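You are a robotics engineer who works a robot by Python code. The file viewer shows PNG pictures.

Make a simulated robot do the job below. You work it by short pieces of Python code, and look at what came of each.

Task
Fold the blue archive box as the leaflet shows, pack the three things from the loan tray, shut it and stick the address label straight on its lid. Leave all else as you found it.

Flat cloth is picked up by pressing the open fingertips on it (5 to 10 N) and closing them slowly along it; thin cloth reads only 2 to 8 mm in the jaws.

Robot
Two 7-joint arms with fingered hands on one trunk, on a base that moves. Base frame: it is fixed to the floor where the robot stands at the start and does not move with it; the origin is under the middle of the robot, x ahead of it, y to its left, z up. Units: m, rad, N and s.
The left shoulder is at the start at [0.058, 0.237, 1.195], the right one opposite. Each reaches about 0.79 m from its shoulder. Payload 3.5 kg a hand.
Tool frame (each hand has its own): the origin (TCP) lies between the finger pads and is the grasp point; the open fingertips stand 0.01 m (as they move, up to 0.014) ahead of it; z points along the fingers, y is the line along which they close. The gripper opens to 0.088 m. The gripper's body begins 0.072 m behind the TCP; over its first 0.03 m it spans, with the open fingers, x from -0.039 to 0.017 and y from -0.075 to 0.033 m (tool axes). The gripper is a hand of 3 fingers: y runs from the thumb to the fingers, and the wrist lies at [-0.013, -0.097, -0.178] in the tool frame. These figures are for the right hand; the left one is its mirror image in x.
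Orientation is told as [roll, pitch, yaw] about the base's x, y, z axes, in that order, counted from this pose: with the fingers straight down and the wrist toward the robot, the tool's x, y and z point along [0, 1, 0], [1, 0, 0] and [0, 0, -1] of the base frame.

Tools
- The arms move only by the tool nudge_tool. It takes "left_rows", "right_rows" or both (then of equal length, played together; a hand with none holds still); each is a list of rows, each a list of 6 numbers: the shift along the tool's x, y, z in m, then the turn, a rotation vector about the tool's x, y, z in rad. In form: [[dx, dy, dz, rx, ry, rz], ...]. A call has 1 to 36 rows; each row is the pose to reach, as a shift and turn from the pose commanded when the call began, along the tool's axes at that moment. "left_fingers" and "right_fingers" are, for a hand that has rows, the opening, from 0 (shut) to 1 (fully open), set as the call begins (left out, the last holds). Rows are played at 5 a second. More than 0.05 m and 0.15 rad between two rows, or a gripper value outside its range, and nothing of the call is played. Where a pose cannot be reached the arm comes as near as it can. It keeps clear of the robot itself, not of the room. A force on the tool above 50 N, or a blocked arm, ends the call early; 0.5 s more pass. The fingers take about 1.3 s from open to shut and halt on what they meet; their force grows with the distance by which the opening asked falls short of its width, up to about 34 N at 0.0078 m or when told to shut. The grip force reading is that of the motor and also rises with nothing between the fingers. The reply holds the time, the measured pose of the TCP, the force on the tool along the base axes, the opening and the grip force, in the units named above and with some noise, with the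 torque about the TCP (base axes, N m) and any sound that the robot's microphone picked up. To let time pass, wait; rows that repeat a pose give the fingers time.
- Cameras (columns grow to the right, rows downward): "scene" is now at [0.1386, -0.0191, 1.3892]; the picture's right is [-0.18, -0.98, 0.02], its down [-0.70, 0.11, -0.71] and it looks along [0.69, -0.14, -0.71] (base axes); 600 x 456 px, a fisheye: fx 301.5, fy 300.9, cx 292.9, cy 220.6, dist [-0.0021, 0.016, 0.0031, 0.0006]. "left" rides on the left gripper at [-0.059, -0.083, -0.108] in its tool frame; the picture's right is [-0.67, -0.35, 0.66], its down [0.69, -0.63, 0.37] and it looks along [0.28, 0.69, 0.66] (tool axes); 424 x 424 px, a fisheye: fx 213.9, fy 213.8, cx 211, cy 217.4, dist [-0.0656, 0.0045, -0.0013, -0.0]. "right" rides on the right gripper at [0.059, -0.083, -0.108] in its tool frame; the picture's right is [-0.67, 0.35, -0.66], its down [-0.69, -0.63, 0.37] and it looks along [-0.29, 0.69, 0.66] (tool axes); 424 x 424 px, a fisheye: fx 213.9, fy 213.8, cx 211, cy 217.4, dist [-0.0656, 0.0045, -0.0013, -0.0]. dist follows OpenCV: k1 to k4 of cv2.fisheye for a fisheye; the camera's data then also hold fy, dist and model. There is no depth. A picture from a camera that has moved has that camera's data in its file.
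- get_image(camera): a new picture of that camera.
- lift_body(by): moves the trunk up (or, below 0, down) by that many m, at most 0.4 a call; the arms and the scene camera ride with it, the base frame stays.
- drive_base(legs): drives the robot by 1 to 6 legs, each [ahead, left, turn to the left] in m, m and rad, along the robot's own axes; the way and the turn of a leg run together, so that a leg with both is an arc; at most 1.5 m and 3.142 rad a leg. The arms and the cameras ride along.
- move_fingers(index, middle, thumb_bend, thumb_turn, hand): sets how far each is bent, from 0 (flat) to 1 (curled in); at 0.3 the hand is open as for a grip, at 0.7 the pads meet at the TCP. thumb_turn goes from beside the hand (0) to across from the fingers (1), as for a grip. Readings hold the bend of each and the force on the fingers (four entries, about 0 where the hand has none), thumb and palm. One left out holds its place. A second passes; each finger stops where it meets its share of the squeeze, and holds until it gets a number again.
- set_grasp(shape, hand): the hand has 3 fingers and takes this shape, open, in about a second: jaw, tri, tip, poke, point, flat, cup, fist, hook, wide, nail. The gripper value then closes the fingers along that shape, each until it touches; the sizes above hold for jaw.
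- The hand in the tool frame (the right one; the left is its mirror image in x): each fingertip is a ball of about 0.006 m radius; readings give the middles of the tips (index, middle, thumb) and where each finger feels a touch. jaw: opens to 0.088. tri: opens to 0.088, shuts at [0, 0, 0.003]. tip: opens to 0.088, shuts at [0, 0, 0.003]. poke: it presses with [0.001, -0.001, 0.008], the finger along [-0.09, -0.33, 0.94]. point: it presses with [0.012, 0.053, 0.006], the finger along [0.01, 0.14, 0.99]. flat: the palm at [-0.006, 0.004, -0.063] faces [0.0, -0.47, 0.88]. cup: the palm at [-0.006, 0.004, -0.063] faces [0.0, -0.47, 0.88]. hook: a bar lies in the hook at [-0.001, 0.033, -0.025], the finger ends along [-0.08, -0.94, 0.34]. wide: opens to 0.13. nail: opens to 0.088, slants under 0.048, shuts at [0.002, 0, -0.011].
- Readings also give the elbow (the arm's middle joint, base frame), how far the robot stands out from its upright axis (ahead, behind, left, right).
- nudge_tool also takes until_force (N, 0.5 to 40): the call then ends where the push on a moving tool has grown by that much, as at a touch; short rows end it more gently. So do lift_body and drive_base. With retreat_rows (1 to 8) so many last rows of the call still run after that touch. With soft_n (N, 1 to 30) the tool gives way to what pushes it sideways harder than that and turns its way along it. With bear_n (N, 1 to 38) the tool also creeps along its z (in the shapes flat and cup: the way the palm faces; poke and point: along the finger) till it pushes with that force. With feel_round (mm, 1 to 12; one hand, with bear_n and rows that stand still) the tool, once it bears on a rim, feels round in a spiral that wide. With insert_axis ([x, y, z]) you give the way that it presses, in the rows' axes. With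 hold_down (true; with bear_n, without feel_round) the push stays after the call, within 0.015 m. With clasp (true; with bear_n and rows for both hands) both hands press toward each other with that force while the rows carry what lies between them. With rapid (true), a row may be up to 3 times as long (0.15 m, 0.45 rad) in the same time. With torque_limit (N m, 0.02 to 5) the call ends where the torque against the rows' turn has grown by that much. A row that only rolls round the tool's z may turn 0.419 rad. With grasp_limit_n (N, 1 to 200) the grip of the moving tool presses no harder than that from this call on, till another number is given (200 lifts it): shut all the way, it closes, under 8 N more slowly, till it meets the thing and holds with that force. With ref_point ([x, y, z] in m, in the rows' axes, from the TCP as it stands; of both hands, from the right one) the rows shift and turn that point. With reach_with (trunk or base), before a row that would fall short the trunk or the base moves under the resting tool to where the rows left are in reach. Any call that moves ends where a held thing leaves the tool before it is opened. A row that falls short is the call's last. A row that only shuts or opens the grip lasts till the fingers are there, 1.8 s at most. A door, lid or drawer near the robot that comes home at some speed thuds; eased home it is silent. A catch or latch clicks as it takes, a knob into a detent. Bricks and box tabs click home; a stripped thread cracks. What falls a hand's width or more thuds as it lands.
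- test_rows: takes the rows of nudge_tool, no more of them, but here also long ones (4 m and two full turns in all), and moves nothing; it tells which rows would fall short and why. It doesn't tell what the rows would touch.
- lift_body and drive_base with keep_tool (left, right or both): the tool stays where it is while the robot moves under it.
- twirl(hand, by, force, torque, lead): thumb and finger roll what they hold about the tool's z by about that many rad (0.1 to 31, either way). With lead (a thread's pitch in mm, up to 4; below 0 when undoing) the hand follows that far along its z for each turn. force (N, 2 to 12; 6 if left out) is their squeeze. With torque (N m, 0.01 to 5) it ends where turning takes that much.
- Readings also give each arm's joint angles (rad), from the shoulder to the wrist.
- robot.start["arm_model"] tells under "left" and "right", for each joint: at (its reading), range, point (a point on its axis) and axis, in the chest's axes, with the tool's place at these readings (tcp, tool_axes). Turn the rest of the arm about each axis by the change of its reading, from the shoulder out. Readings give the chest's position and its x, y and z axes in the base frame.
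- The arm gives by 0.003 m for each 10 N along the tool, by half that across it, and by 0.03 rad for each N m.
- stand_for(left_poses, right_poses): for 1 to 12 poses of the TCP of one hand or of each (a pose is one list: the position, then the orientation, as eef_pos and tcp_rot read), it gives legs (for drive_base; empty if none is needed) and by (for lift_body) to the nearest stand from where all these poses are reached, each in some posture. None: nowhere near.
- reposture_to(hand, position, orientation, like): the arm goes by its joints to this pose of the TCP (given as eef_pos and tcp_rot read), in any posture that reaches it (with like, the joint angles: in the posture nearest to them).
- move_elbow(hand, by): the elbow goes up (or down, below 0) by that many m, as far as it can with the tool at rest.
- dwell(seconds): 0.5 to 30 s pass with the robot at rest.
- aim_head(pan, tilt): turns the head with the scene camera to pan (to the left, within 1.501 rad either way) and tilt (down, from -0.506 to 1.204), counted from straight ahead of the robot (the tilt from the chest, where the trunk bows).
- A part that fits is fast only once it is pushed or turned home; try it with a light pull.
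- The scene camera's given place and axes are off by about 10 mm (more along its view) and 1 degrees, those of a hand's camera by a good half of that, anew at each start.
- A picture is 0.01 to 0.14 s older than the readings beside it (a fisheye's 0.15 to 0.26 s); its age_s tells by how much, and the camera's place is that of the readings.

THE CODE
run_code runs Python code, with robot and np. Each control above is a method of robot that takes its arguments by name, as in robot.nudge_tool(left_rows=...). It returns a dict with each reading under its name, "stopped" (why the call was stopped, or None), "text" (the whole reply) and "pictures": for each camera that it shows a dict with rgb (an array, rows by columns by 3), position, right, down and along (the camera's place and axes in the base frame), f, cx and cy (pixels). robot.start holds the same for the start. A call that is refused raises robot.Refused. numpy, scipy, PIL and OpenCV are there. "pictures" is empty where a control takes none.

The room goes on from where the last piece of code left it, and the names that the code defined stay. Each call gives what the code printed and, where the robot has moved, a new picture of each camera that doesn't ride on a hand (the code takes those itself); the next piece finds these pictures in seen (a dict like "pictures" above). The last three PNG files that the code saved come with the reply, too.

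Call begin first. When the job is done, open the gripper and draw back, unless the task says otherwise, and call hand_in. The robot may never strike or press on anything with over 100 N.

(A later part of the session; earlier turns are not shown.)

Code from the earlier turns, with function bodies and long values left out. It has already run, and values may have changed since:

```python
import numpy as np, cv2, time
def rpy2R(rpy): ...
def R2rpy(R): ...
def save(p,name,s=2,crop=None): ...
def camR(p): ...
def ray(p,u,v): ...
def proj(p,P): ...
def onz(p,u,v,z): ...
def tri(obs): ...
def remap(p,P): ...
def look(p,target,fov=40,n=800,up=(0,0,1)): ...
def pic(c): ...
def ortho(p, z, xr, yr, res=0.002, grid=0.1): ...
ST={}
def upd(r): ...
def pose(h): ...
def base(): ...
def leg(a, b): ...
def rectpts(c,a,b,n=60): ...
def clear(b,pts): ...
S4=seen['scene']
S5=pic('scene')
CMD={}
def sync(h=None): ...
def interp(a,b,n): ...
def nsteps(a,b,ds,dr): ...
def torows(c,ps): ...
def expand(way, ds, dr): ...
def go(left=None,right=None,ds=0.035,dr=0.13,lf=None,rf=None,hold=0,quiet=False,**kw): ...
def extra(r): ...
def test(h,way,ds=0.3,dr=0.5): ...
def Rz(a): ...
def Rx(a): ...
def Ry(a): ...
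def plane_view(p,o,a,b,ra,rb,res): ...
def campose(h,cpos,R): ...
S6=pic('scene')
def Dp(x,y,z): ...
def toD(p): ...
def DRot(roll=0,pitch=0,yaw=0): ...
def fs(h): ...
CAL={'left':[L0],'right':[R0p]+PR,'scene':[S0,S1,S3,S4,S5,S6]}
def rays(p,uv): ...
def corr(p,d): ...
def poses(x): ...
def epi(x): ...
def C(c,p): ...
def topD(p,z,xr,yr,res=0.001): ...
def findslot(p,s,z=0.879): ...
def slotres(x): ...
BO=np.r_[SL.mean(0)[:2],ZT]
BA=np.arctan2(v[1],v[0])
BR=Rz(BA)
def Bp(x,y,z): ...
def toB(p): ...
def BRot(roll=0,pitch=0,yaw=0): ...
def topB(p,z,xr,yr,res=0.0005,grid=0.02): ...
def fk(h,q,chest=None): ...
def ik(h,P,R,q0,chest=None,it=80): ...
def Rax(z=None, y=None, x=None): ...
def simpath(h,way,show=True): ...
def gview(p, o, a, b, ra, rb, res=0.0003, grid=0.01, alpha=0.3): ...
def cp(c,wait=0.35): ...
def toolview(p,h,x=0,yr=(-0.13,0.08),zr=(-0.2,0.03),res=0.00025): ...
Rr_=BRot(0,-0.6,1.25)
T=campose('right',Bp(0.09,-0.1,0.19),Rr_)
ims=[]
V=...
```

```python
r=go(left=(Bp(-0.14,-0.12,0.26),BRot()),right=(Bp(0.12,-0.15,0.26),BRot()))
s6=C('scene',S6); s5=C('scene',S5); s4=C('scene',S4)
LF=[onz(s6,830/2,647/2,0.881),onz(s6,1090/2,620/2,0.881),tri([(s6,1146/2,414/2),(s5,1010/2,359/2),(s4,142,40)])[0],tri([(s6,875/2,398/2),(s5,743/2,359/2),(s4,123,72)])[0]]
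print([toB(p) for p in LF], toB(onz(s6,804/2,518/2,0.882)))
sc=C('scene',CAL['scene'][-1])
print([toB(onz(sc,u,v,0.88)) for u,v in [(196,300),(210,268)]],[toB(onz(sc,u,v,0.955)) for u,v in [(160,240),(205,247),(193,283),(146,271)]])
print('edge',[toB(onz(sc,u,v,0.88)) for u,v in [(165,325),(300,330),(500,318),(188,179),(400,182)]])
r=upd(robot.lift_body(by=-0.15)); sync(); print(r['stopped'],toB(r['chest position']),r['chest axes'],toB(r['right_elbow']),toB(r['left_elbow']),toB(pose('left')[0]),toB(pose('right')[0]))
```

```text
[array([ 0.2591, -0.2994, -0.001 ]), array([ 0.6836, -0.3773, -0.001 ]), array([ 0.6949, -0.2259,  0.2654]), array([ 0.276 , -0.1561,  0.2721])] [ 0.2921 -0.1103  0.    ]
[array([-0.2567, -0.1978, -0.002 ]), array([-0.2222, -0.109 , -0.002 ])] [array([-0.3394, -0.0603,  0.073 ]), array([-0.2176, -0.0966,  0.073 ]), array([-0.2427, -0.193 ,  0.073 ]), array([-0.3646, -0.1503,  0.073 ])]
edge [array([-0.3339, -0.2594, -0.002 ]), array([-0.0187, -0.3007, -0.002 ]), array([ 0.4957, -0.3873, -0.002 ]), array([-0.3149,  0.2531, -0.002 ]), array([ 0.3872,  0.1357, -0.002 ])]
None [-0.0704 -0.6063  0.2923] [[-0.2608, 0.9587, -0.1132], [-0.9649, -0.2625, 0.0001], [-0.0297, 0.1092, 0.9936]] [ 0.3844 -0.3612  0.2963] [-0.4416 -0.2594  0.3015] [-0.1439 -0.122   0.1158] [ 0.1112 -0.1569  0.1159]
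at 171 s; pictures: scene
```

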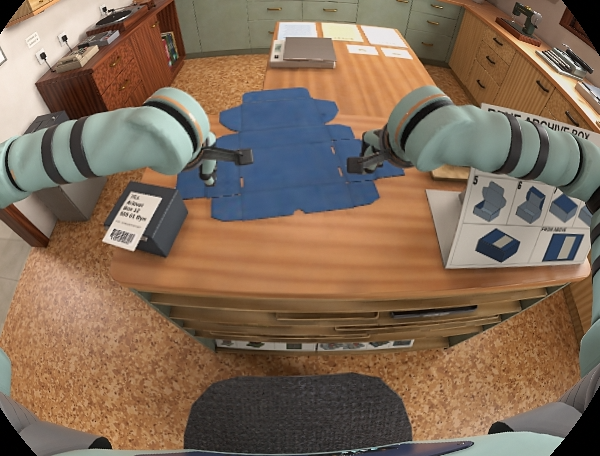

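```python
src=r'''
def _plate(c,n=25):
    s=np.linspace(0,1,n)[:,None,None]; t=np.linspace(0,1,n)[None,:,None]
    return ((c[0]*(1-s)+c[1]*s)*(1-t)+(c[3]*(1-s)+c[2]*s)*t).reshape(-1,3)
OBS={'leaflet':np.vstack([_plate(LF),_plate([LF[0]+BR@[0.05,0,0],LF[0]+BR@[0.075,0.17,0],LF[3]*0.8+LF[0]*0.2+BR@[0.05,0,0],LF[3]*0.8+LF[0]*0.2+BR@[0.05,0,0]],12)]),
     'holder':np.vstack([_plate([Bp(-0.34,-0.06,z),Bp(-0.217,-0.097,z),Bp(-0.245,-0.2,z),Bp(-0.38,-0.17,z)],10) for z in (0.0,0.025,0.05,0.078)])}
def segd(P,a,b):
    v=b-a; t=np.clip((P-a)@v/(v@v+1e-12),0,1); return np.linalg.norm(P-a-t[:,None]*v,axis=1)
def caps(h,q,chest=None):
    p,R,pts,ax=fk(h,q,chest); sg=1 if h=='right' else -1; T=lambda x,y,z:p+R@np.array([sg*x,y,z])
    return [(pts[1],pts[3],0.05),(pts[3],pts[4],0.048),(pts[4],pts[5],0.04),(pts[5],T(-0.013,-0.055,-0.12),0.04),(T(-0.01,-0.045,-0.1),T(0,0.02,-0.07),0.022),(T(0.02,-0.07,-0.12),T(0.06,-0.085,-0.112),0.018)]
def clr(h,q,chest=None):
    cs=caps(h,q,chest); out={}
    for k,P in OBS.items(): out[k]=min(segd(P,a,b).min()-r for a,b,r in cs)
    out['table']=min(min(a[2],b[2])-r for a,b,r in cs[1:])-0.88
    return out
def armarm(ql,qr):
    cl=caps('left',ql)[2:]; cr=caps('right',qr)[2:]
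    return min(segd(a+np.linspace(0,1,12)[:,None]*(b-a),c,d).min()-r-s for a,b,r in cl for c,d,s in cr)
def plan(left=None,right=None,show=True):
    way={h:([w] if isinstance(w,tuple) else list(w)) for h,w in (('left',left),('right',right)) if w is not None}
    D=expand(way,0.03,0.15); q={h:np.array(ST[h+'_joint angles']) for h in ('left','right')}; res={h:{'ik':0} for h in D}; aa=9
    for i in range(len(next(iter(D.values())))):
        for h in D:
            q[h],e=ik(h,D[h][i][0],D[h][i][1],q[h]); res[h]['ik']=max(res[h]['ik'],e)
            for k,v in clr(h,q[h]).items(): res[h][k]=min(res[h].get(k,9),v)
        aa=min(aa,armarm(q['left'],q['right']))
    if show:
        for h in D: print(h,{k:round(float(v),3) for k,v in res[h].items()},'q',q[h].round(2),'elbow',toB(fk(h,q[h])[2][3]).round(2))
        print('arm-arm',round(aa,3))
    return res,aa
def mv(left=None,right=None,force=False,**kw):
    res,aa=plan(left,right,False)
    if not force and (aa<0.004 or any(v['leaflet']<0.02 or v['holder']<0.005 or v['table']<0.003 or v['ik']>0.012 for v in res.values())):
        plan(left,right); raise RuntimeError('plan check failed')
    r=go(left=left,right=right,**kw)
    for h in res:
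        c=clr(h,ST[h+'_joint angles'])
        if c['leaflet']<0.035: print('near leaflet',h,round(c['leaflet'],3))
    e=extra(r)
    for l in e.split(' / '):
        if l and 'joints allow' not in l and not r['stopped']: print('NOTE:',l)
    return r
def tipW(h,i):
    P,R=pose(h); return P+R@np.array(ST[h+'_fingertips'][i])
def tipB(h,i): return toB(tipW(h,i))
def at(pB,R,off):
    # TCP pose that puts the tool-frame point off at the box-frame point pB
    return (Bp(*pB)-R@np.array(off,float),R)
def FB(h): return BR.T@np.array(ST[h+'_ft_force'])
def st(h): print(h,'tcp',toB(pose(h)[0]),'tips',[tipB(h,i).round(4).tolist() for i in range(3)],'F',FB(h).round(1),'ff',ST[h+'_finger forces'][:4],'bend',ST[h+'_bend'])
def shape(h,s): r=upd(robot.set_grasp(shape=s,hand=h)); return r
def fingers(h,**k): return upd(robot.move_fingers(hand=h,**k))
'''
open('h8.py','w').write(src); exec(src)
r=upd(robot.drive_base(legs=[[0.01,0.05,0.0]])); sync(); print(r['stopped'],base())
shape('left','poke'); shape('right','nail')
r=go(right=(None,None),rf=0.4,hold=4)
print(fs('left'),fs('right'))
RL=BRot(0,0,-1.2); PK=np.array([-0.001,0.005,0.004])
w=[at((-0.07,0.03,0.06),RL,PK),at((-0.07,0.03,0.02),RL,PK)]
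plan(left=w)
```

```text
None [ 0.8803 -0.5505  1.836 ]
([0.71, 0.93, 1.0, 1.0], [[-0.0019, -0.0001, 0.0027], [0.0078, -0.0039, -0.0395], [-0.0043, -0.0035, -0.0346]], [0.0, 0.0, 0.0, 0.0, 0.0, 0.0], 0.0, 0.0002) ([0.63, 0.93, 0.43, 1.0], [[0.0004, 0.0238, -0.0112], [-0.0066, -0.0029, -0.0403], [0.001, -0.0246, -0.0115]], [0.0, 0.0, 0.0, 0.0, 0.0, 0.1], 0.0, 0.0359)
left {'ik': 0.0, 'leaflet': 0.383, 'holder': 0.079, 'table': 0.074} q [ 1.31  0.45 -0.98  0.93  1.8  -1.14 -0.2 ] elbow [-0.35 -0.22  0.22]
arm-arm 0.096
at 178 s; pictures: scene
```

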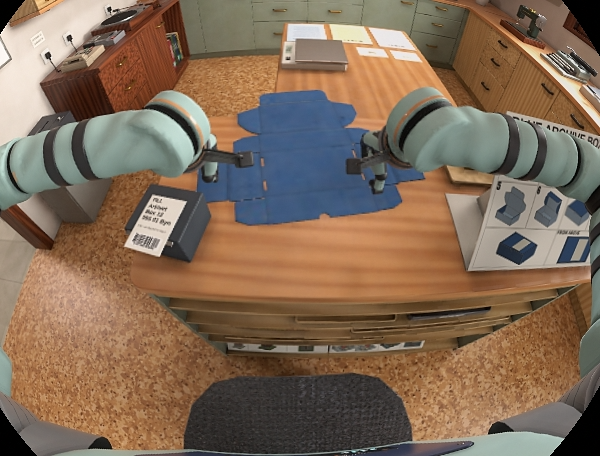

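```python
r=mv(left=w); st('left')
r=mv(left=at((-0.07,0.03,-0.005),RL,PK),ds=0.002,until_force=2.0,quiet=True); st('left'); print(r['left_touch'] if 'left_touch' in r else None)
r=go(left=(None,None),hold=5,bear_n=8,hold_down=True); st('left'); print(extra(r))
```

```text
left tcp [-0.0739  0.0299  0.0242] tips [[-0.0734, 0.0281, 0.0215], [-0.0803, 0.0357, 0.0637], [-0.0755, 0.0246, 0.0588]] F [-0.6 -0.5 -0.3] ff [0.0, 0.0, 0.1, 0.0] bend [0.71, 0.93, 1.0, 1.0]
left tcp [-0.0749  0.0295  0.0105] tips [[-0.0753, 0.0279, 0.0087], [-0.0813, 0.0354, 0.05], [-0.0765, 0.0243, 0.0451]] F [0.5 1.1 0. ] ff [0.0, 0.0, 0.0, 0.1] bend [0.71, 0.93, 1.0, 1.0]
None
left tcp [-0.0766  0.029   0.0092] tips [[-0.0769, 0.0273, 0.0074], [-0.083, 0.0349, 0.0487], [-0.0782, 0.0238, 0.0438]] F [ 0.7 -1.2  6.2] ff [7.0, 0.0, 0.0, 0.0] bend [0.71, 0.93, 1.0, 1.0]
left joints allow a turn about the tool's z of: [0.349, -2.094]
at 185 s; pictures: scene
```

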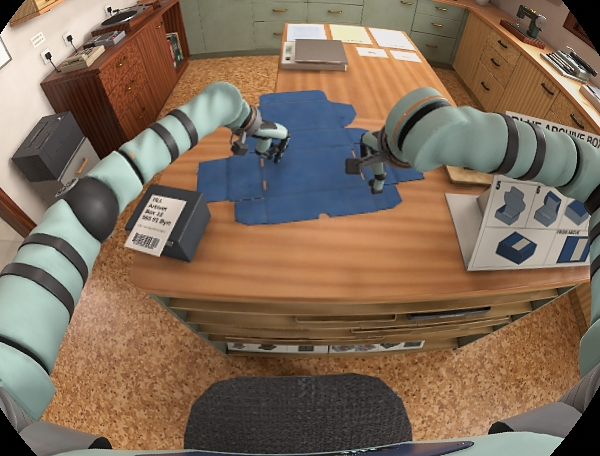

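```python
src=r'''
_go0=go
def go(left=None,right=None,resync=True,**kw):
    if resync:
        for h,w in (('left',left),('right',right)):
            if w is not None:
                w0=w if isinstance(w,tuple) else w[0]
                if w0[0] is not None: CMD[h]=pose(h)
    return _go0(left=left,right=right,**kw)
def rel(h,d,R=None): return (CMD[h][0]+BR@np.array(d,float),R)
'''
open('h9.py','w').write(src); exec(src)
r=fingers('right',index=0.95); print(fs('right'))
TH=np.array(ST['right_fingertips'][2]); RR=BRot(0,0,0)
r=mv(right=[at((0.05,-0.152,0.06),RR,TH),at((0.05,-0.152,0.025),RR,TH)]); st('right')
r=mv(right=at((0.05,-0.152,0.014),RR,TH)); st('right'); st('left')
V=cp('right'); save(V,'a.png',2); V=cp('left',0); save(look(V,Bp(0.05,-0.14,0.01),40),'b.png',1)
```

```text
([0.94, 0.93, 0.43, 1.0], [[0.0038, -0.0101, -0.0399], [-0.0066, -0.0029, -0.0403], [0.001, -0.0246, -0.0115]], [0.1, 0.1, 0.1, 0.0, 0.1, 0.1], 0.0, 0.0161)
right tcp [ 0.0534 -0.1278  0.0163] tips [[0.0489, -0.1389, 0.0581], [0.0599, -0.1306, 0.0566], [0.0524, -0.1524, 0.0278]] F [-0.5  0.4  0.2] ff [0.1, 0.0, 0.0, 0.0] bend [0.95, 0.93, 0.42, 1.0]
right tcp [ 0.05   -0.128   0.0033] tips [[0.0455, -0.1392, 0.0451], [0.0565, -0.1309, 0.0436], [0.049, -0.1526, 0.0148]] F [-0.4 -0.4  0.1] ff [0.1, 0.1, 0.0, 0.1] bend [0.95, 0.93, 0.42, 1.0]
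left tcp [-0.0774  0.028   0.0097] tips [[-0.0769, 0.0267, 0.0067], [-0.0838, 0.0338, 0.0492], [-0.079, 0.0227, 0.0443]] F [-0.7 -1.9  9.6] ff [9.3, 0.0, 0.0, 0.0] bend [0.71, 0.93, 1.0, 1.0]
at 189 s; pictures: scene, a.png, b.png
```

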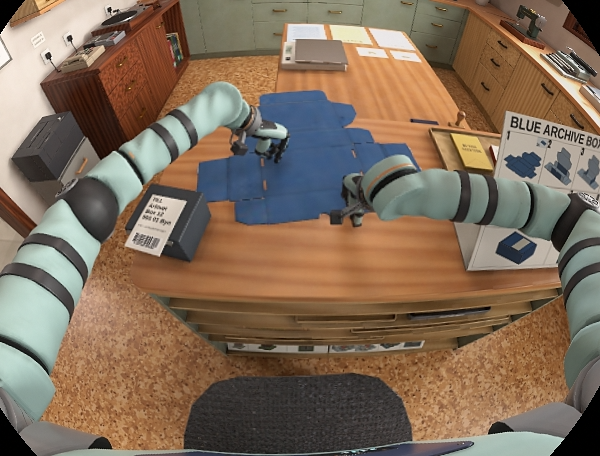

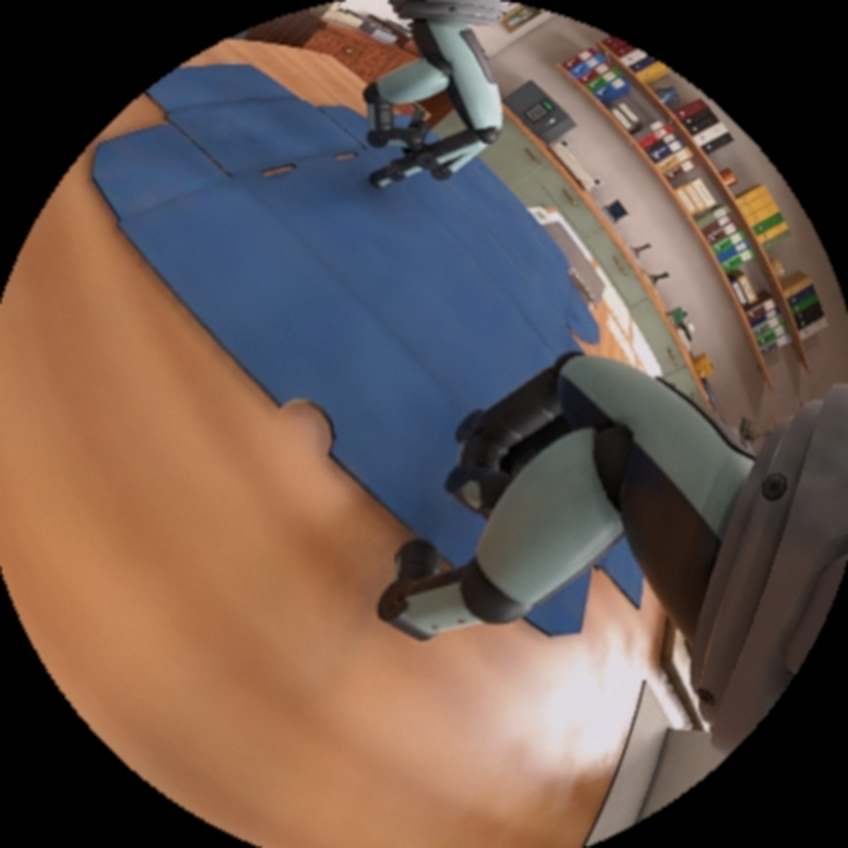

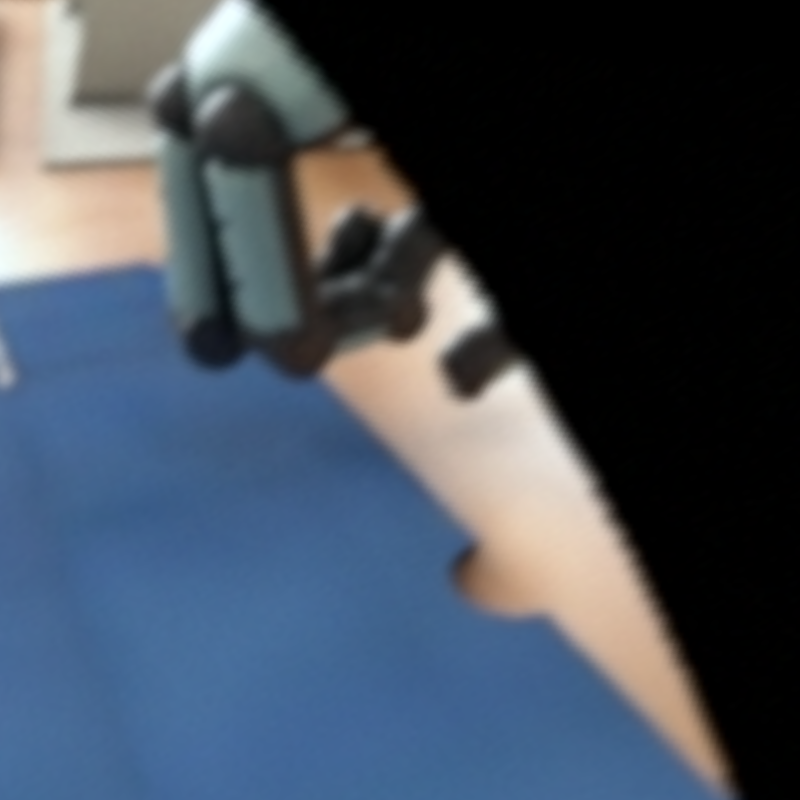

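```python
r=go(right=rel('right',(0,0,-0.015)),resync=False,ds=0.001,until_force=1.8,quiet=True); st('right')
r=go(right=(None,None),hold=5,bear_n=3); st('right')
for i in range(5):
    r=go(right=rel('right',(0,0.004,0)),resync=False,ds=0.002,hold=1,bear_n=3); st('right')
    if abs(FB('right')[1])>6: break
V=cp('right'); save(look(V,tipW('right',2),50),'a.png',1); V=cp('left',0); save(look(V,Bp(0.05,-0.13,0.01),40),'b.png',1)
```

```text
right tcp [ 0.0484 -0.1268 -0.0073] tips [[0.0439, -0.138, 0.0345], [0.0549, -0.1297, 0.033], [0.0486, -0.1505, 0.004]] F [-0.6 -0.2  0.9] ff [0.0, 0.0, 0.0, 0.0] bend [0.95, 0.93, 0.42, 1.0]
right tcp [ 0.0485 -0.1268 -0.0078] tips [[0.044, -0.138, 0.034], [0.055, -0.1297, 0.0325], [0.0476, -0.1507, 0.0041]] F [-0.  -1.2  3.2] ff [0.1, 0.1, 0.0, 0.0] bend [0.95, 0.93, 0.42, 1.0]
right tcp [ 0.0491 -0.1227 -0.0078] tips [[0.0445, -0.1337, 0.034], [0.0555, -0.1254, 0.0325], [0.0482, -0.1465, 0.0042]] F [ 0.7 -0.6  3.5] ff [0.0, 0.0, 0.0, 0.0] bend [0.95, 0.93, 0.42, 1.0]
right tcp [ 0.0474 -0.119  -0.0072] tips [[0.0429, -0.1301, 0.0346], [0.0539, -0.1218, 0.0331], [0.0465, -0.1429, 0.0047]] F [-0.2 -1.   2. ] ff [0.0, 0.0, 0.0, 0.0] bend [0.95, 0.93, 0.42, 1.0]
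right tcp [ 0.0482 -0.1146 -0.0082] tips [[0.0438, -0.1257, 0.0336], [0.0548, -0.1174, 0.0321], [0.0473, -0.1384, 0.0037]] F [-0.1 -2.3  4.1] ff [0.0, 0.0, 0.0, 0.0] bend [0.95, 0.93, 0.42, 1.0]
right tcp [ 0.0476 -0.1128 -0.0081] tips [[0.0432, -0.1238, 0.0337], [0.0542, -0.1155, 0.0322], [0.0475, -0.1384, 0.0041]] F [-0.1 -4.4  4.2] ff [0.1, 0.0, 0.0, 0.0] bend [0.95, 0.93, 0.41, 1.0]
right tcp [ 0.0489 -0.1081 -0.0064] tips [[0.0444, -0.1191, 0.0354], [0.0554, -0.1108, 0.0339], [0.0487, -0.1337, 0.0058]] F [ 2.5 -6.3  3.8] ff [0.0, 0.1, 0.0, 0.0] bend [0.95, 0.93, 0.4, 1.0]
at 197 s; pictures: scene, a.png, b.png
```

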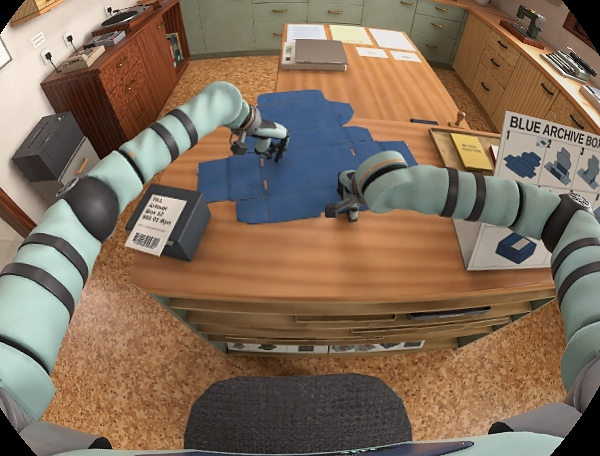

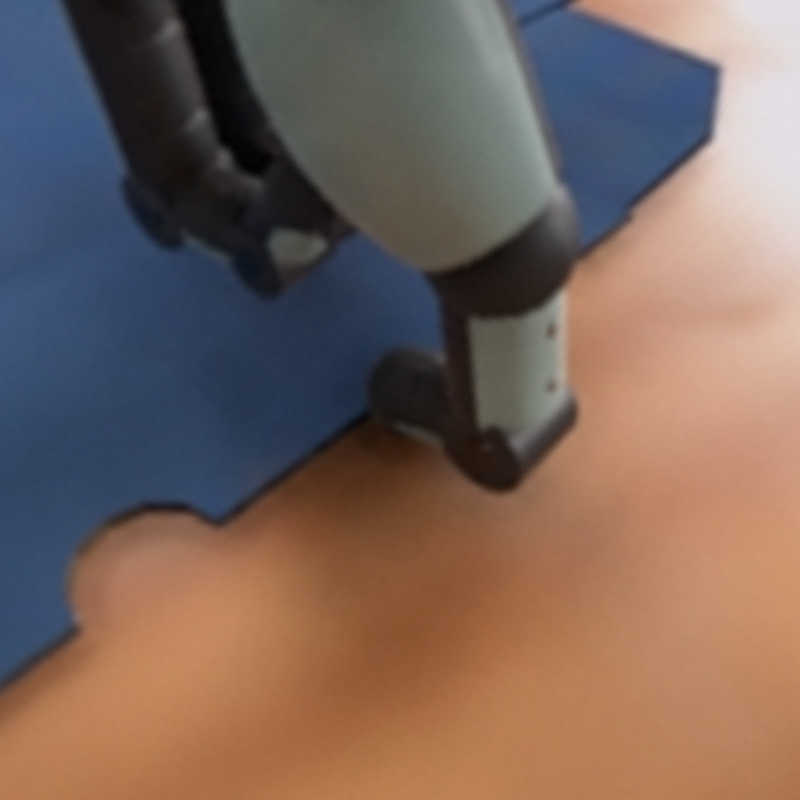

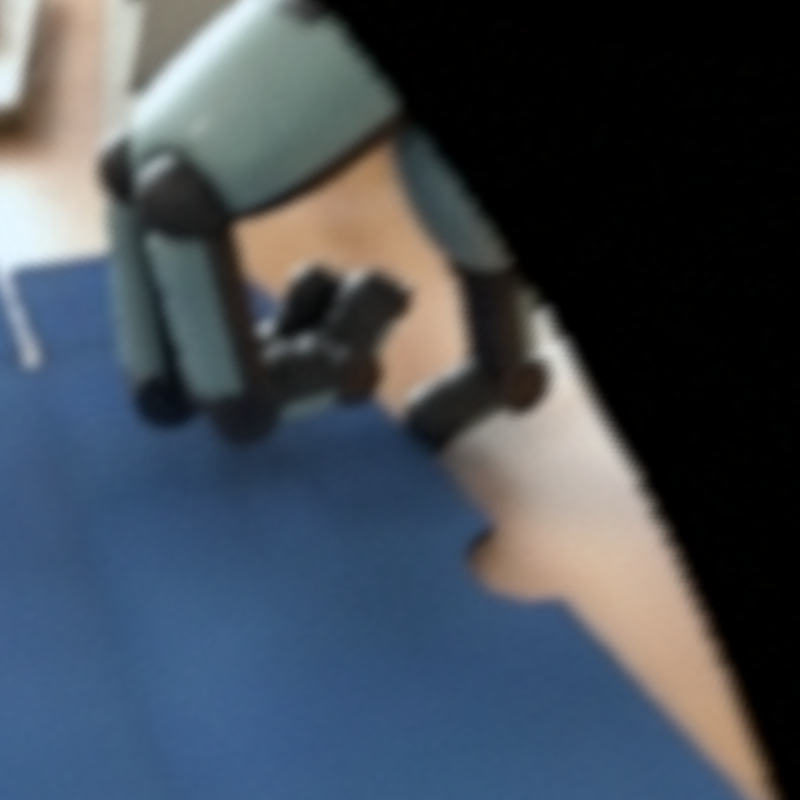

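```python
r=upd(robot.dwell(seconds=0.6)); st('right'); st('left')
r=go(right=rel('right',(0,-0.012,0.03)),resync=False)
src=r'''
SLB=np.array([(-0.1075,0.0354),(-0.1075,-0.0354),(0.1075,0.0354),(0.1075,-0.0354)])
def findslotB(p,s,z=0.0015,wx=0.02,wy=0.035):
    res=0.0005; im=topB(p,z,(s[0]-wx,s[0]+wx),(s[1]-wy,s[1]+wy),res,0).astype(float)
    w=im[...,0]-im[...,2]; bg=np.median(w); w=w-bg
    if bg>-15: return None
    best=None
    for th in (60,45,30):
        n,lab,stt,cen=cv2.connectedComponentsWithStats((w>th).astype(np.uint8))
        for k in range(1,n):
            x0,y0,ww,hh,ar=stt[k]
            if x0>0 and y0>0 and x0+ww<im.shape[1] and y0+hh<im.shape[0] and 42<hh<70 and ww<26 and im[lab==k].mean(0)[0]>im[lab==k].mean(0)[2]-10:
                W=w*(lab==k); Y,X=np.indices(W.shape); return np.array([s[0]-wx+res*(W*X).sum()/W.sum(), s[1]+wy-res*(W*Y).sum()/W.sum()])
    return None
def setB(dx,dy,da):
    global BO,BA,BR
    BO=Bp(dx,dy,0); BA=BA+da; BR=Rz(BA)
def fitslots(ps,apply=False):
    A=[];Bv=[]
    for p in ps:
        for s in SLB:
            f=findslotB(p,s)
            if f is not None: A.append(s); Bv.append(f)
    A=np.array(A); Bv=np.array(Bv); print(len(A),((Bv-A)*1000).round(1).tolist())
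    a=A-A.mean(0); b=Bv-Bv.mean(0); th=np.arctan2((a[:,0]*b[:,1]-a[:,1]*b[:,0]).sum(),(a*b).sum()); t=Bv.mean(0)-Rz(th)[:2,:2]@A.mean(0)
    print('shift',t,'angle deg',np.degrees(th))
    if apply: setB(t[0],t[1],th)
    return t,th
'''
open('h10.py','w').write(src); exec(src)
Vs=[cp('scene'),cp('right',0),cp('left',0)]; fitslots(Vs)
save(topB(Vs[0],0.001,(-0.3,0.3),(-0.18,0.2)),'a.png',1)
```

```text
right tcp [ 0.0488 -0.108  -0.0064] tips [[0.0443, -0.119, 0.0354], [0.0553, -0.1107, 0.0339], [0.0487, -0.1336, 0.0058]] F [ 2.5 -5.2  3.8] ff [0.1, 0.0, 0.0, 0.0] bend [0.95, 0.93, 0.4, 1.0]
left tcp [-0.0773  0.0283  0.0104] tips [[-0.076, 0.0262, 0.0071], [-0.0837, 0.034, 0.0499], [-0.0789, 0.0229, 0.045]] F [-1.3  3.   8.7] ff [8.2, 0.1, 0.1, 0.1] bend [0.71, 0.93, 1.0, 1.0]
7 [[0.1, 0.8], [2.0, 1.0], [0.6, 6.7], [-3.2, 6.6], [-0.8, 3.2], [-1.7, -3.0], [0.2, -2.6]]
shift [-0.0003  0.0038] angle deg 1.4658740955359961
at 198 s; pictures: scene, a.png
```

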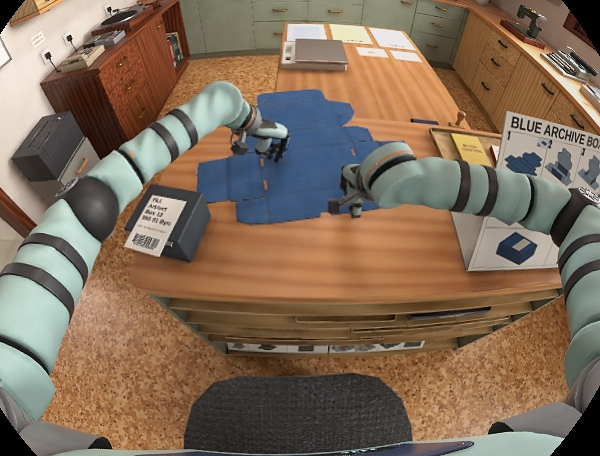

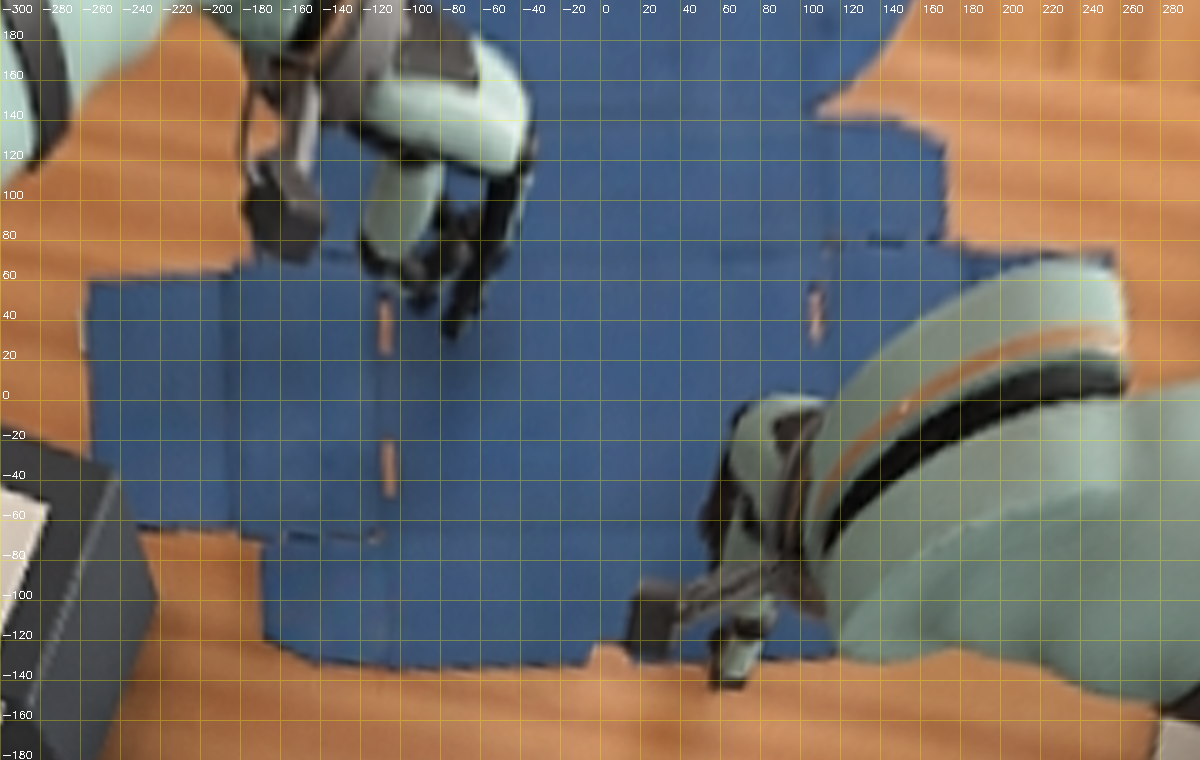

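```python
fitslots([Vs[0]],True)
r=go(left=(None,None),hold=5,bear_n=14,hold_down=True); st('left')
RR=BRot()
r=mv(right=[at((0.025,-0.15,0.025),RR,TH),at((0.025,-0.148,0.012),RR,TH)])
r=go(right=rel('right',(0,0,-0.015)),resync=False,ds=0.001,until_force=2,quiet=True)
r=go(right=(None,None),hold=5,bear_n=3); st('right')
for i in range(8):
    r=go(right=rel('right',(0,0.002,0)),resync=False,ds=0.002,hold=2,bear_n=3); print(tipB('right',2),FB('right').round(1),ST['right_finger forces'])
    if FB('right')[1]<-4: break
V=cp('right'); save(look(V,tipW('right',2),40),'a.png',1); V=cp('left',0); save(look(V,tipW('right',2),25),'b.png',1)
```

```text
3 [[0.1, 0.8], [2.0, 1.0], [0.6, 6.7]]
shift [0.0012 0.0038] angle deg 1.5342586429723062
left tcp [-0.0764  0.0282  0.0067] tips [[-0.0819, 0.023, 0.0084], [-0.0827, 0.0341, 0.0462], [-0.0782, 0.0229, 0.0413]] F [ 3.2  1.7 10.9] ff [11.6, 0.0, 0.0, 0.0] bend [0.75, 0.93, 1.0, 1.0]
right tcp [ 0.0244 -0.1235 -0.0075] tips [[0.0202, -0.1346, 0.0344], [0.0312, -0.1263, 0.0328], [0.0231, -0.1477, 0.0044]] F [-0.5 -0.1  3.1] ff [0.0, 0.0, 0.0, 0.1] bend [0.95, 0.93, 0.43, 1.0]
[ 0.0242 -0.1455  0.0052] [ 0.8 -0.6  3.1] [0.1, 0.0, 0.0, 0.0, 2.8, 0.0]
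[ 0.0235 -0.1436  0.0039] [1.9 0.1 2.7] [0.1, 0.1, 0.0, 0.1, 2.2, 0.0]
[ 0.024  -0.1409  0.0052] [0.3 0.2 1.3] [0.0, 0.1, 0.0, 0.0, 2.0, 0.0]
[ 0.0218 -0.14    0.0043] [-0.2 -2.1  3.7] [0.0, 0.0, 0.0, 0.0, 4.2, 0.1]
[ 0.0223 -0.1389  0.0042] [-0.1 -1.9  3.3] [0.0, 0.1, 0.1, 0.0, 4.5, 0.0]
[ 0.0233 -0.1376  0.0049] [-1.1 -4.2  4.2] [0.0, 0.0, 0.0, 0.0, 6.7, 0.1]
at 211 s; pictures: scene, a.png, b.png
```

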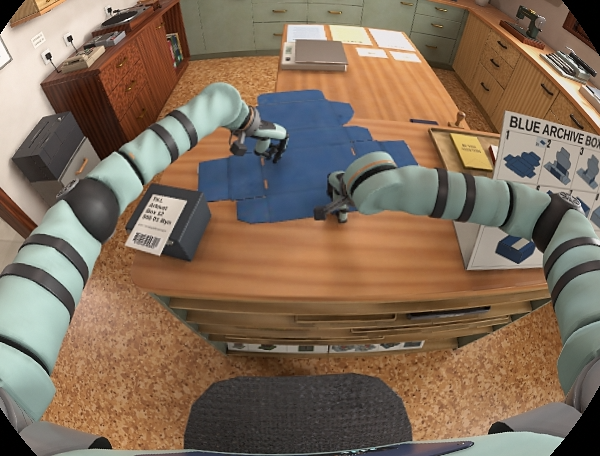

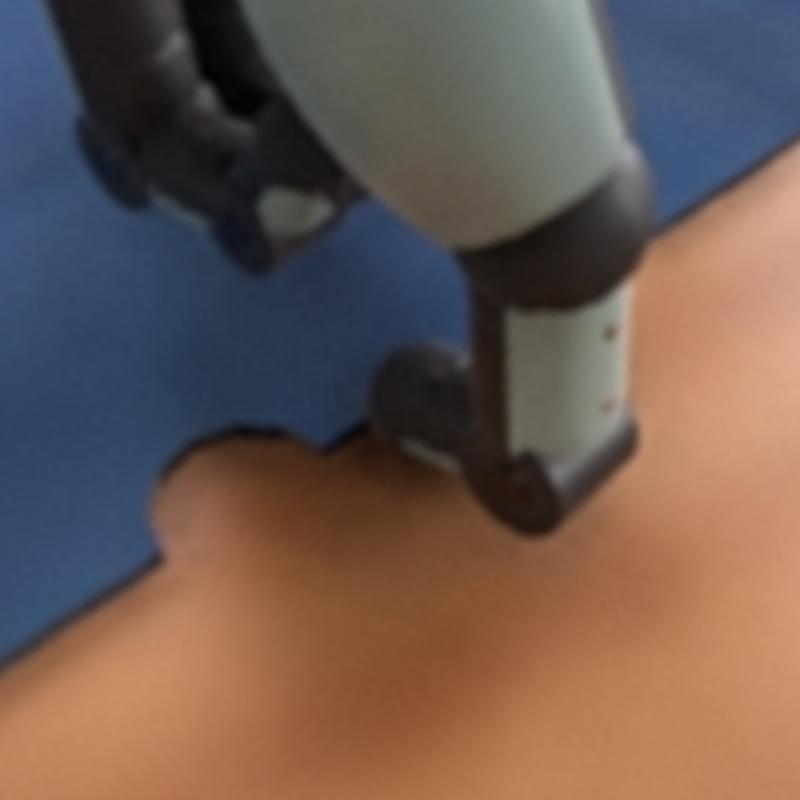

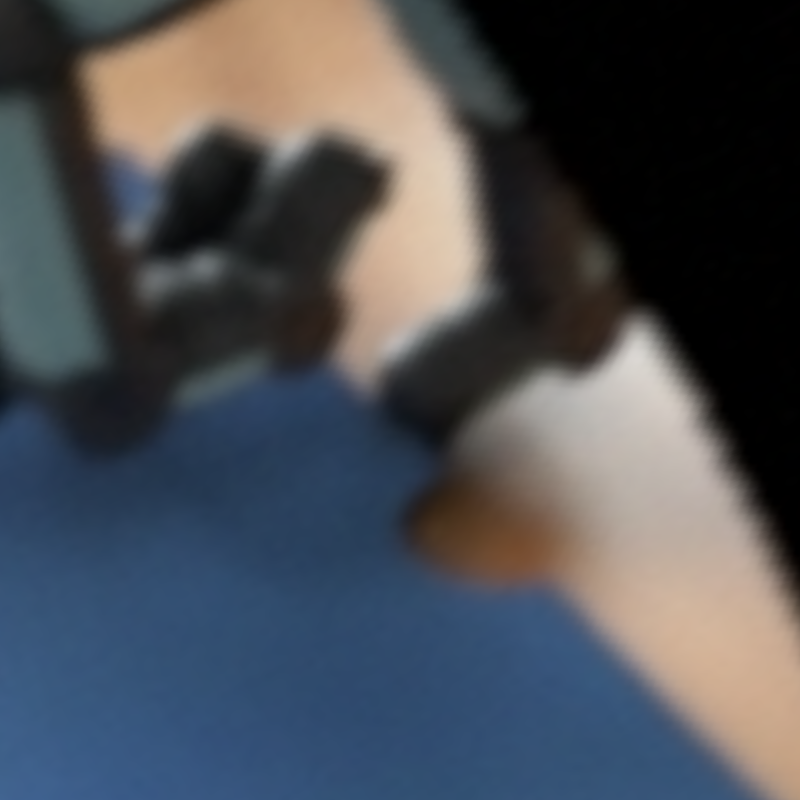

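```python
p0=CMD['right'][0].copy(); R_=CMD['right'][1]
way=[(p0+BR@np.array([0,0.0008+0.067-np.sqrt(0.067**2-h*h),h]),R_) for h in (0.001,0.002,0.004,0.006,0.008,0.010,0.012)]
r=go(right=way,resync=False,hold=2); st('right'); print(ST['right_finger forces'])
V=cp('right'); save(look(V,tipW('right',2),60),'a.png',1); V=cp('left',0); save(look(V,tipW('right',2),40),'b.png',1)
```

```text
right tcp [ 0.0262 -0.1096  0.0035] tips [[0.0219, -0.1208, 0.0453], [0.0329, -0.1125, 0.0438], [0.0255, -0.1336, 0.0154]] F [-0.4 -0.1  0.3] ff [0.1, 0.1, 0.1, 0.1] bend [0.95, 0.93, 0.42, 1.0]
[0.1, 0.1, 0.1, 0.1, 0.0, 0.1]
at 214 s; pictures: scene, a.png, b.png
```

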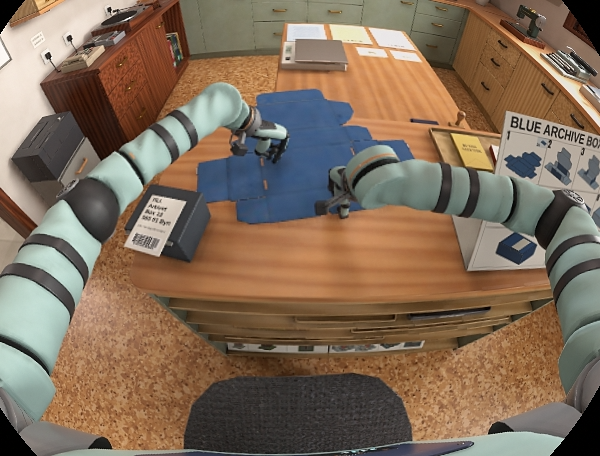

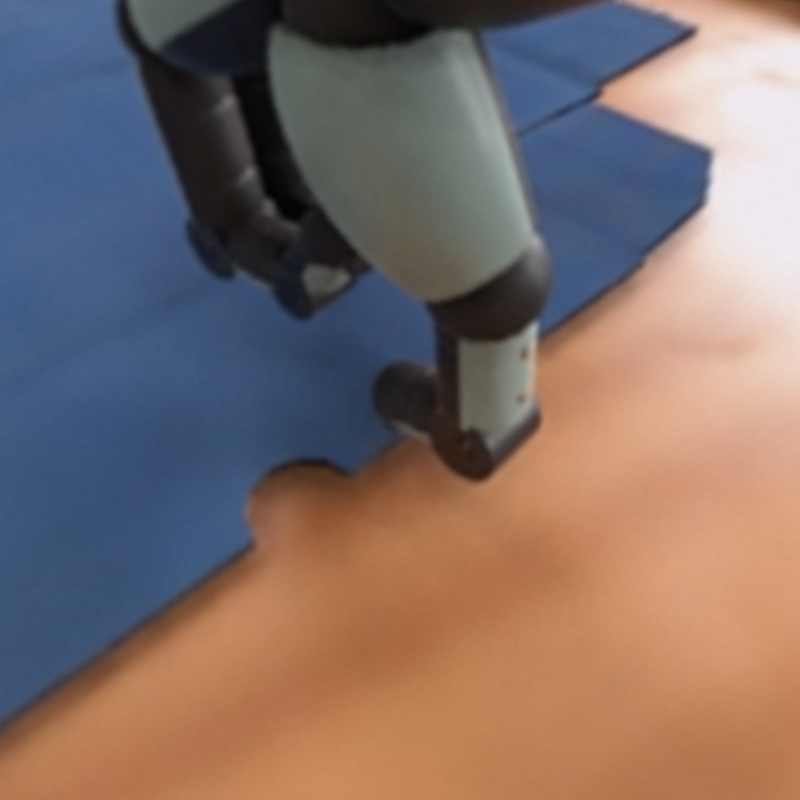

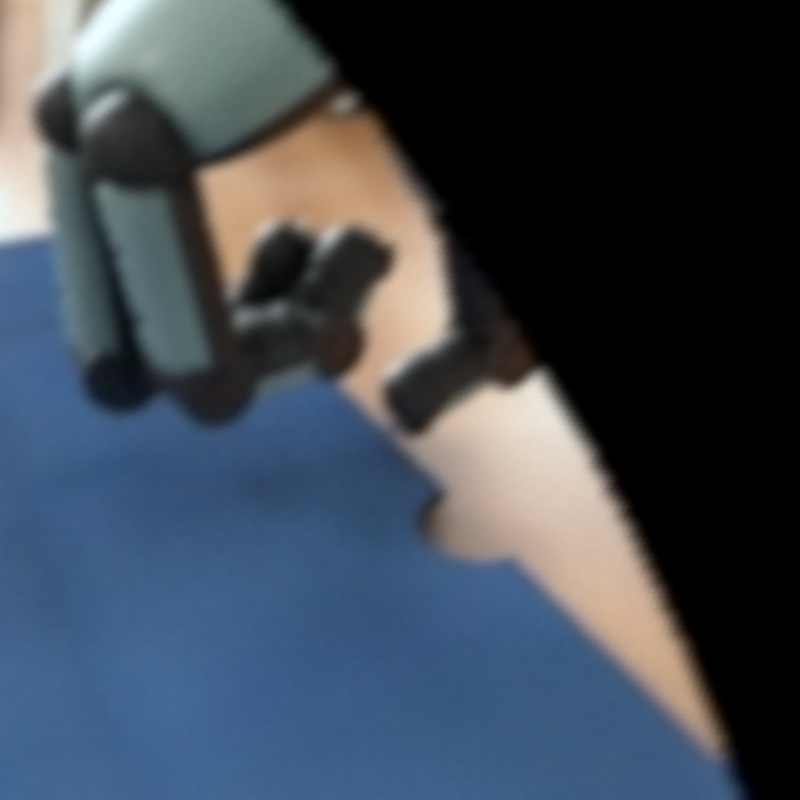

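```python
print(ST['right_shape'])
r=mv(right=(Bp(0.12,-0.12,0.12),BRot()))
r=go(left=rel('left',(0,0,0.05)),resync=False)
r=mv(left=(Bp(-0.09,-0.05,0.12),BRot(0,0,0.0)))
shape('left','nail'); r=go(left=(None,None),lf=0.35,hold=4); shape('right','fist')
Rr_=BRot(0,-0.45,1.2)
T=campose('right',Bp(0.06,-0.1,0.16),Rr_)
r=mv(right=T)
r=mv(left=(Bp(-0.02,-0.085,0.135),BRot(0.0,0,-0.15)),force=True,until_force=3,ds=0.01); plan(left=(None,None))
V=cp('right',0.6); print(toB(V['position']),fs('left'))
save(V,'a.png',2); save(toolview(V,'left',yr=(-0.06,0.06),zr=(-0.05,0.01),res=0.0001),'b.png',1)
```

```text
fingers
right {'ik': 0.0, 'leaflet': -0.007, 'holder': 0.216, 'table': 0.145} q [ 1.17  0.59 -0.78  1.13  2.21 -1.07 -0.69] elbow [ 0.23 -0.31  0.2 ]
arm-arm 0.033
Traceback (most recent call last):
  File "code37", line 9, in <module>
    r=mv(right=T)
RuntimeError: plan check failed
at 225 s; pictures: scene
```

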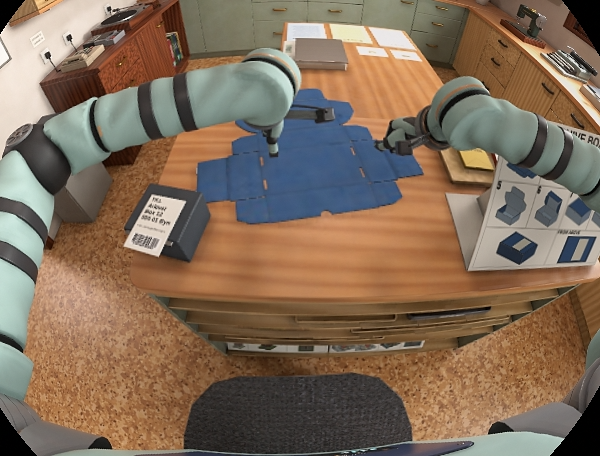

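```python
Rr_=BRot(0,-0.45,0.6)
T=campose('right',Bp(0.03,-0.14,0.13),Rr_)
TL=(Bp(-0.045,-0.065,0.11),BRot(0.0,0,-0.8))
plan(right=T,left=TL)
r=mv(left=(Bp(-0.12,-0.05,0.12),BRot(0.0,0,-0.8)))
r=mv(right=T)
r=mv(left=TL,until_force=3,ds=0.01)
V=cp('right',0.6); print(toB(V['position']),fs('left'))
save(V,'a.png',2); save(toolview(V,'left',yr=(-0.06,0.06),zr=(-0.05,0.01),res=0.0001),'b.png',1)
```

```text
left {'ik': 0.0, 'leaflet': 0.287, 'holder': 0.136, 'table': 0.16} q [ 1.41  0.63 -1.09  1.63  1.43 -1.36  1.03] elbow [-0.4  -0.2   0.26]
right {'ik': 0.0, 'leaflet': 0.009, 'holder': 0.236, 'table': 0.115} q [ 1.12  0.85 -1.06  1.61  1.   -0.54  0.6 ] elbow [ 0.3  -0.35  0.21]
arm-arm 0.027
right {'ik': 0.0, 'leaflet': 0.009, 'holder': 0.236, 'table': 0.115} q [ 1.11  0.85 -1.06  1.62  1.   -0.54  0.6 ] elbow [ 0.3  -0.35  0.21]
arm-arm 0.096
Traceback (most recent call last):
  File "code38", line 7, in <module>
    r=mv(right=T)
RuntimeError: plan check failed
at 227 s; pictures: scene
```

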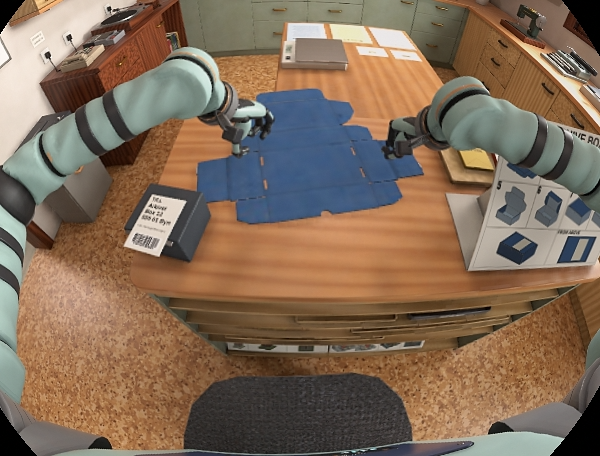

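```python
print(clr('right',ST['right_joint angles']),[toB(p).round(2) for p in fk('right',ST['right_joint angles'])[2]])
T=campose('right',Bp(-0.04,-0.14,0.15),Rr_)
TL=(Bp(-0.115,-0.065,0.13),BRot(0.0,0,-0.8))
r=mv(left=(Bp(-0.19,-0.05,0.14),BRot(0.0,0,-0.8)))
r=mv(right=[(Bp(0.02,-0.1,0.13),BRot()),T])
r=mv(left=TL,until_force=3,ds=0.01)
V=cp('right',0.6); print(toB(V['position']),fs('left'))
save(V,'a.png',2); save(toolview(V,'left',yr=(-0.06,0.06),zr=(-0.05,0.01),res=0.0001),'b.png',1)
```

```text
{'leaflet': np.float64(0.07739696374036228), 'holder': np.float64(0.31530025344030643), 'table': np.float64(0.16986755494743433)} [array([ 0.04, -0.58,  0.29]), array([ 0.1 , -0.57,  0.3 ]), array([ 0.18, -0.52,  0.3 ]), array([ 0.35, -0.39,  0.29]), array([ 0.29, -0.32,  0.29]), array([ 0.13, -0.22,  0.3 ]), array([ 0.13, -0.18,  0.25])]
near leaflet right 0.027
[-0.0363 -0.1482  0.1513] ([0.66, 0.93, 0.46, 1.0], [[-0.0013, 0.0212, -0.0103], [0.0081, -0.0035, -0.0385], [-0.0013, -0.0223, -0.0124]], [0.0, 0.0, 0.1, 0.0, 0.0, 0.1], 0.0, 0.0317)
at 234 s; pictures: scene, a.png, b.png
```

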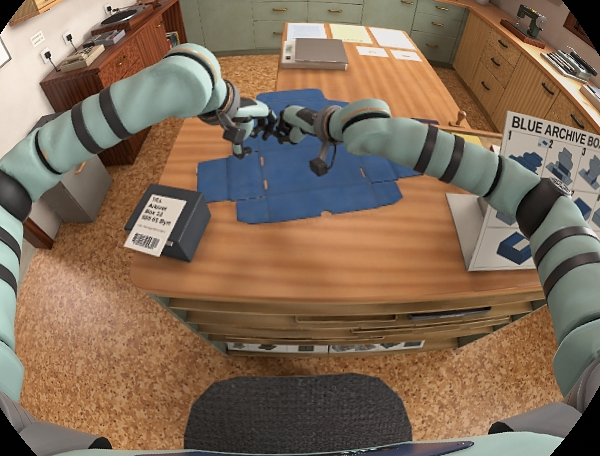

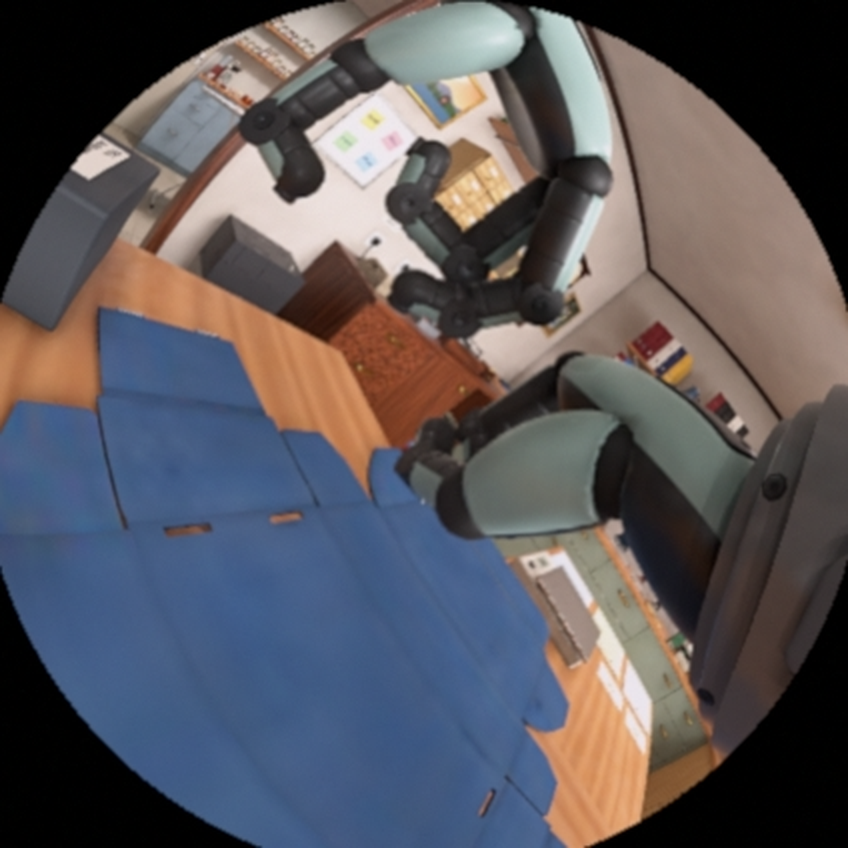

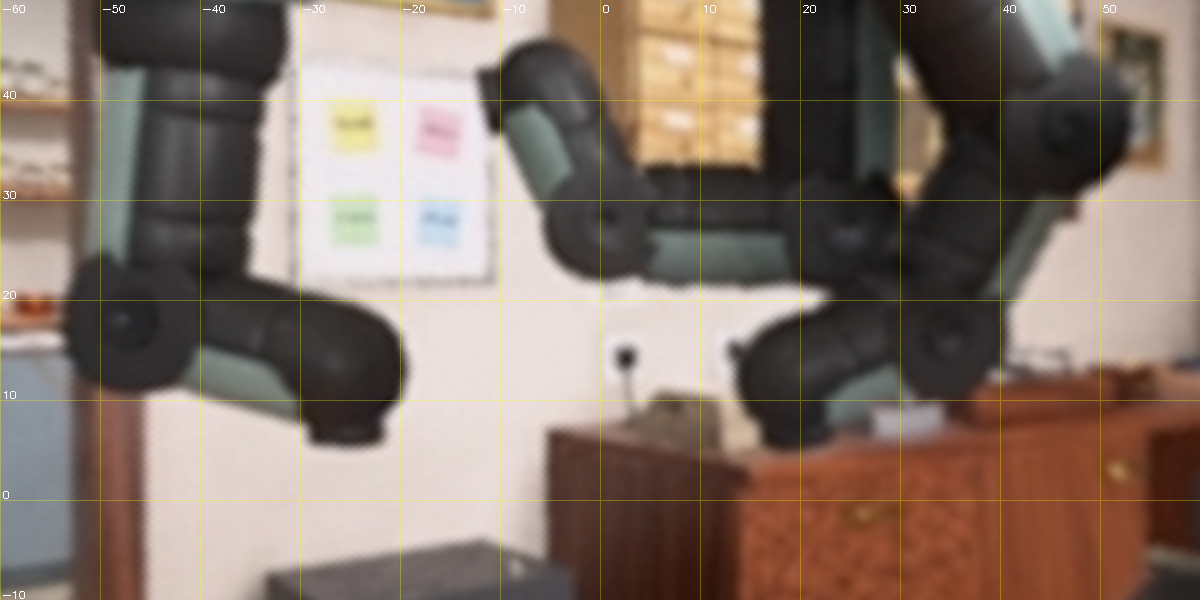

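```python
c=toB(V['position']); ims=[]
for yaw,ro,d in [(-0.8,0,(-0.045,0.047,-0.008)),(-1.25,0,(-0.05,0.045,-0.008)),(-0.8,0.0,(-0.045,0.047,0.02))]:
    R_=BRot(ro,0,yaw); T_=at(c+np.array(d),R_,ST['left_fingertips'][2])
    plan(left=T_)
```

```text
left {'ik': 0.0, 'leaflet': 0.32, 'holder': 0.151, 'table': 0.18} q [ 1.43  0.72 -1.08  1.77  1.49 -1.41  1.11] elbow [-0.42 -0.2   0.27]
arm-arm 0.001
left {'ik': 0.0, 'leaflet': 0.309, 'holder': 0.141, 'table': 0.18} q [ 1.37  0.71 -1.    1.68  1.74 -1.31  0.46] elbow [-0.43 -0.21  0.26]
arm-arm -0.005
left {'ik': 0.0, 'leaflet': 0.317, 'holder': 0.156, 'table': 0.19} q [ 1.49  0.73 -1.06  1.76  1.56 -1.45  1.12] elbow [-0.42 -0.2   0.29]
arm-arm 0.016
at 234 s; pictures: none, as the robot has not moved
```

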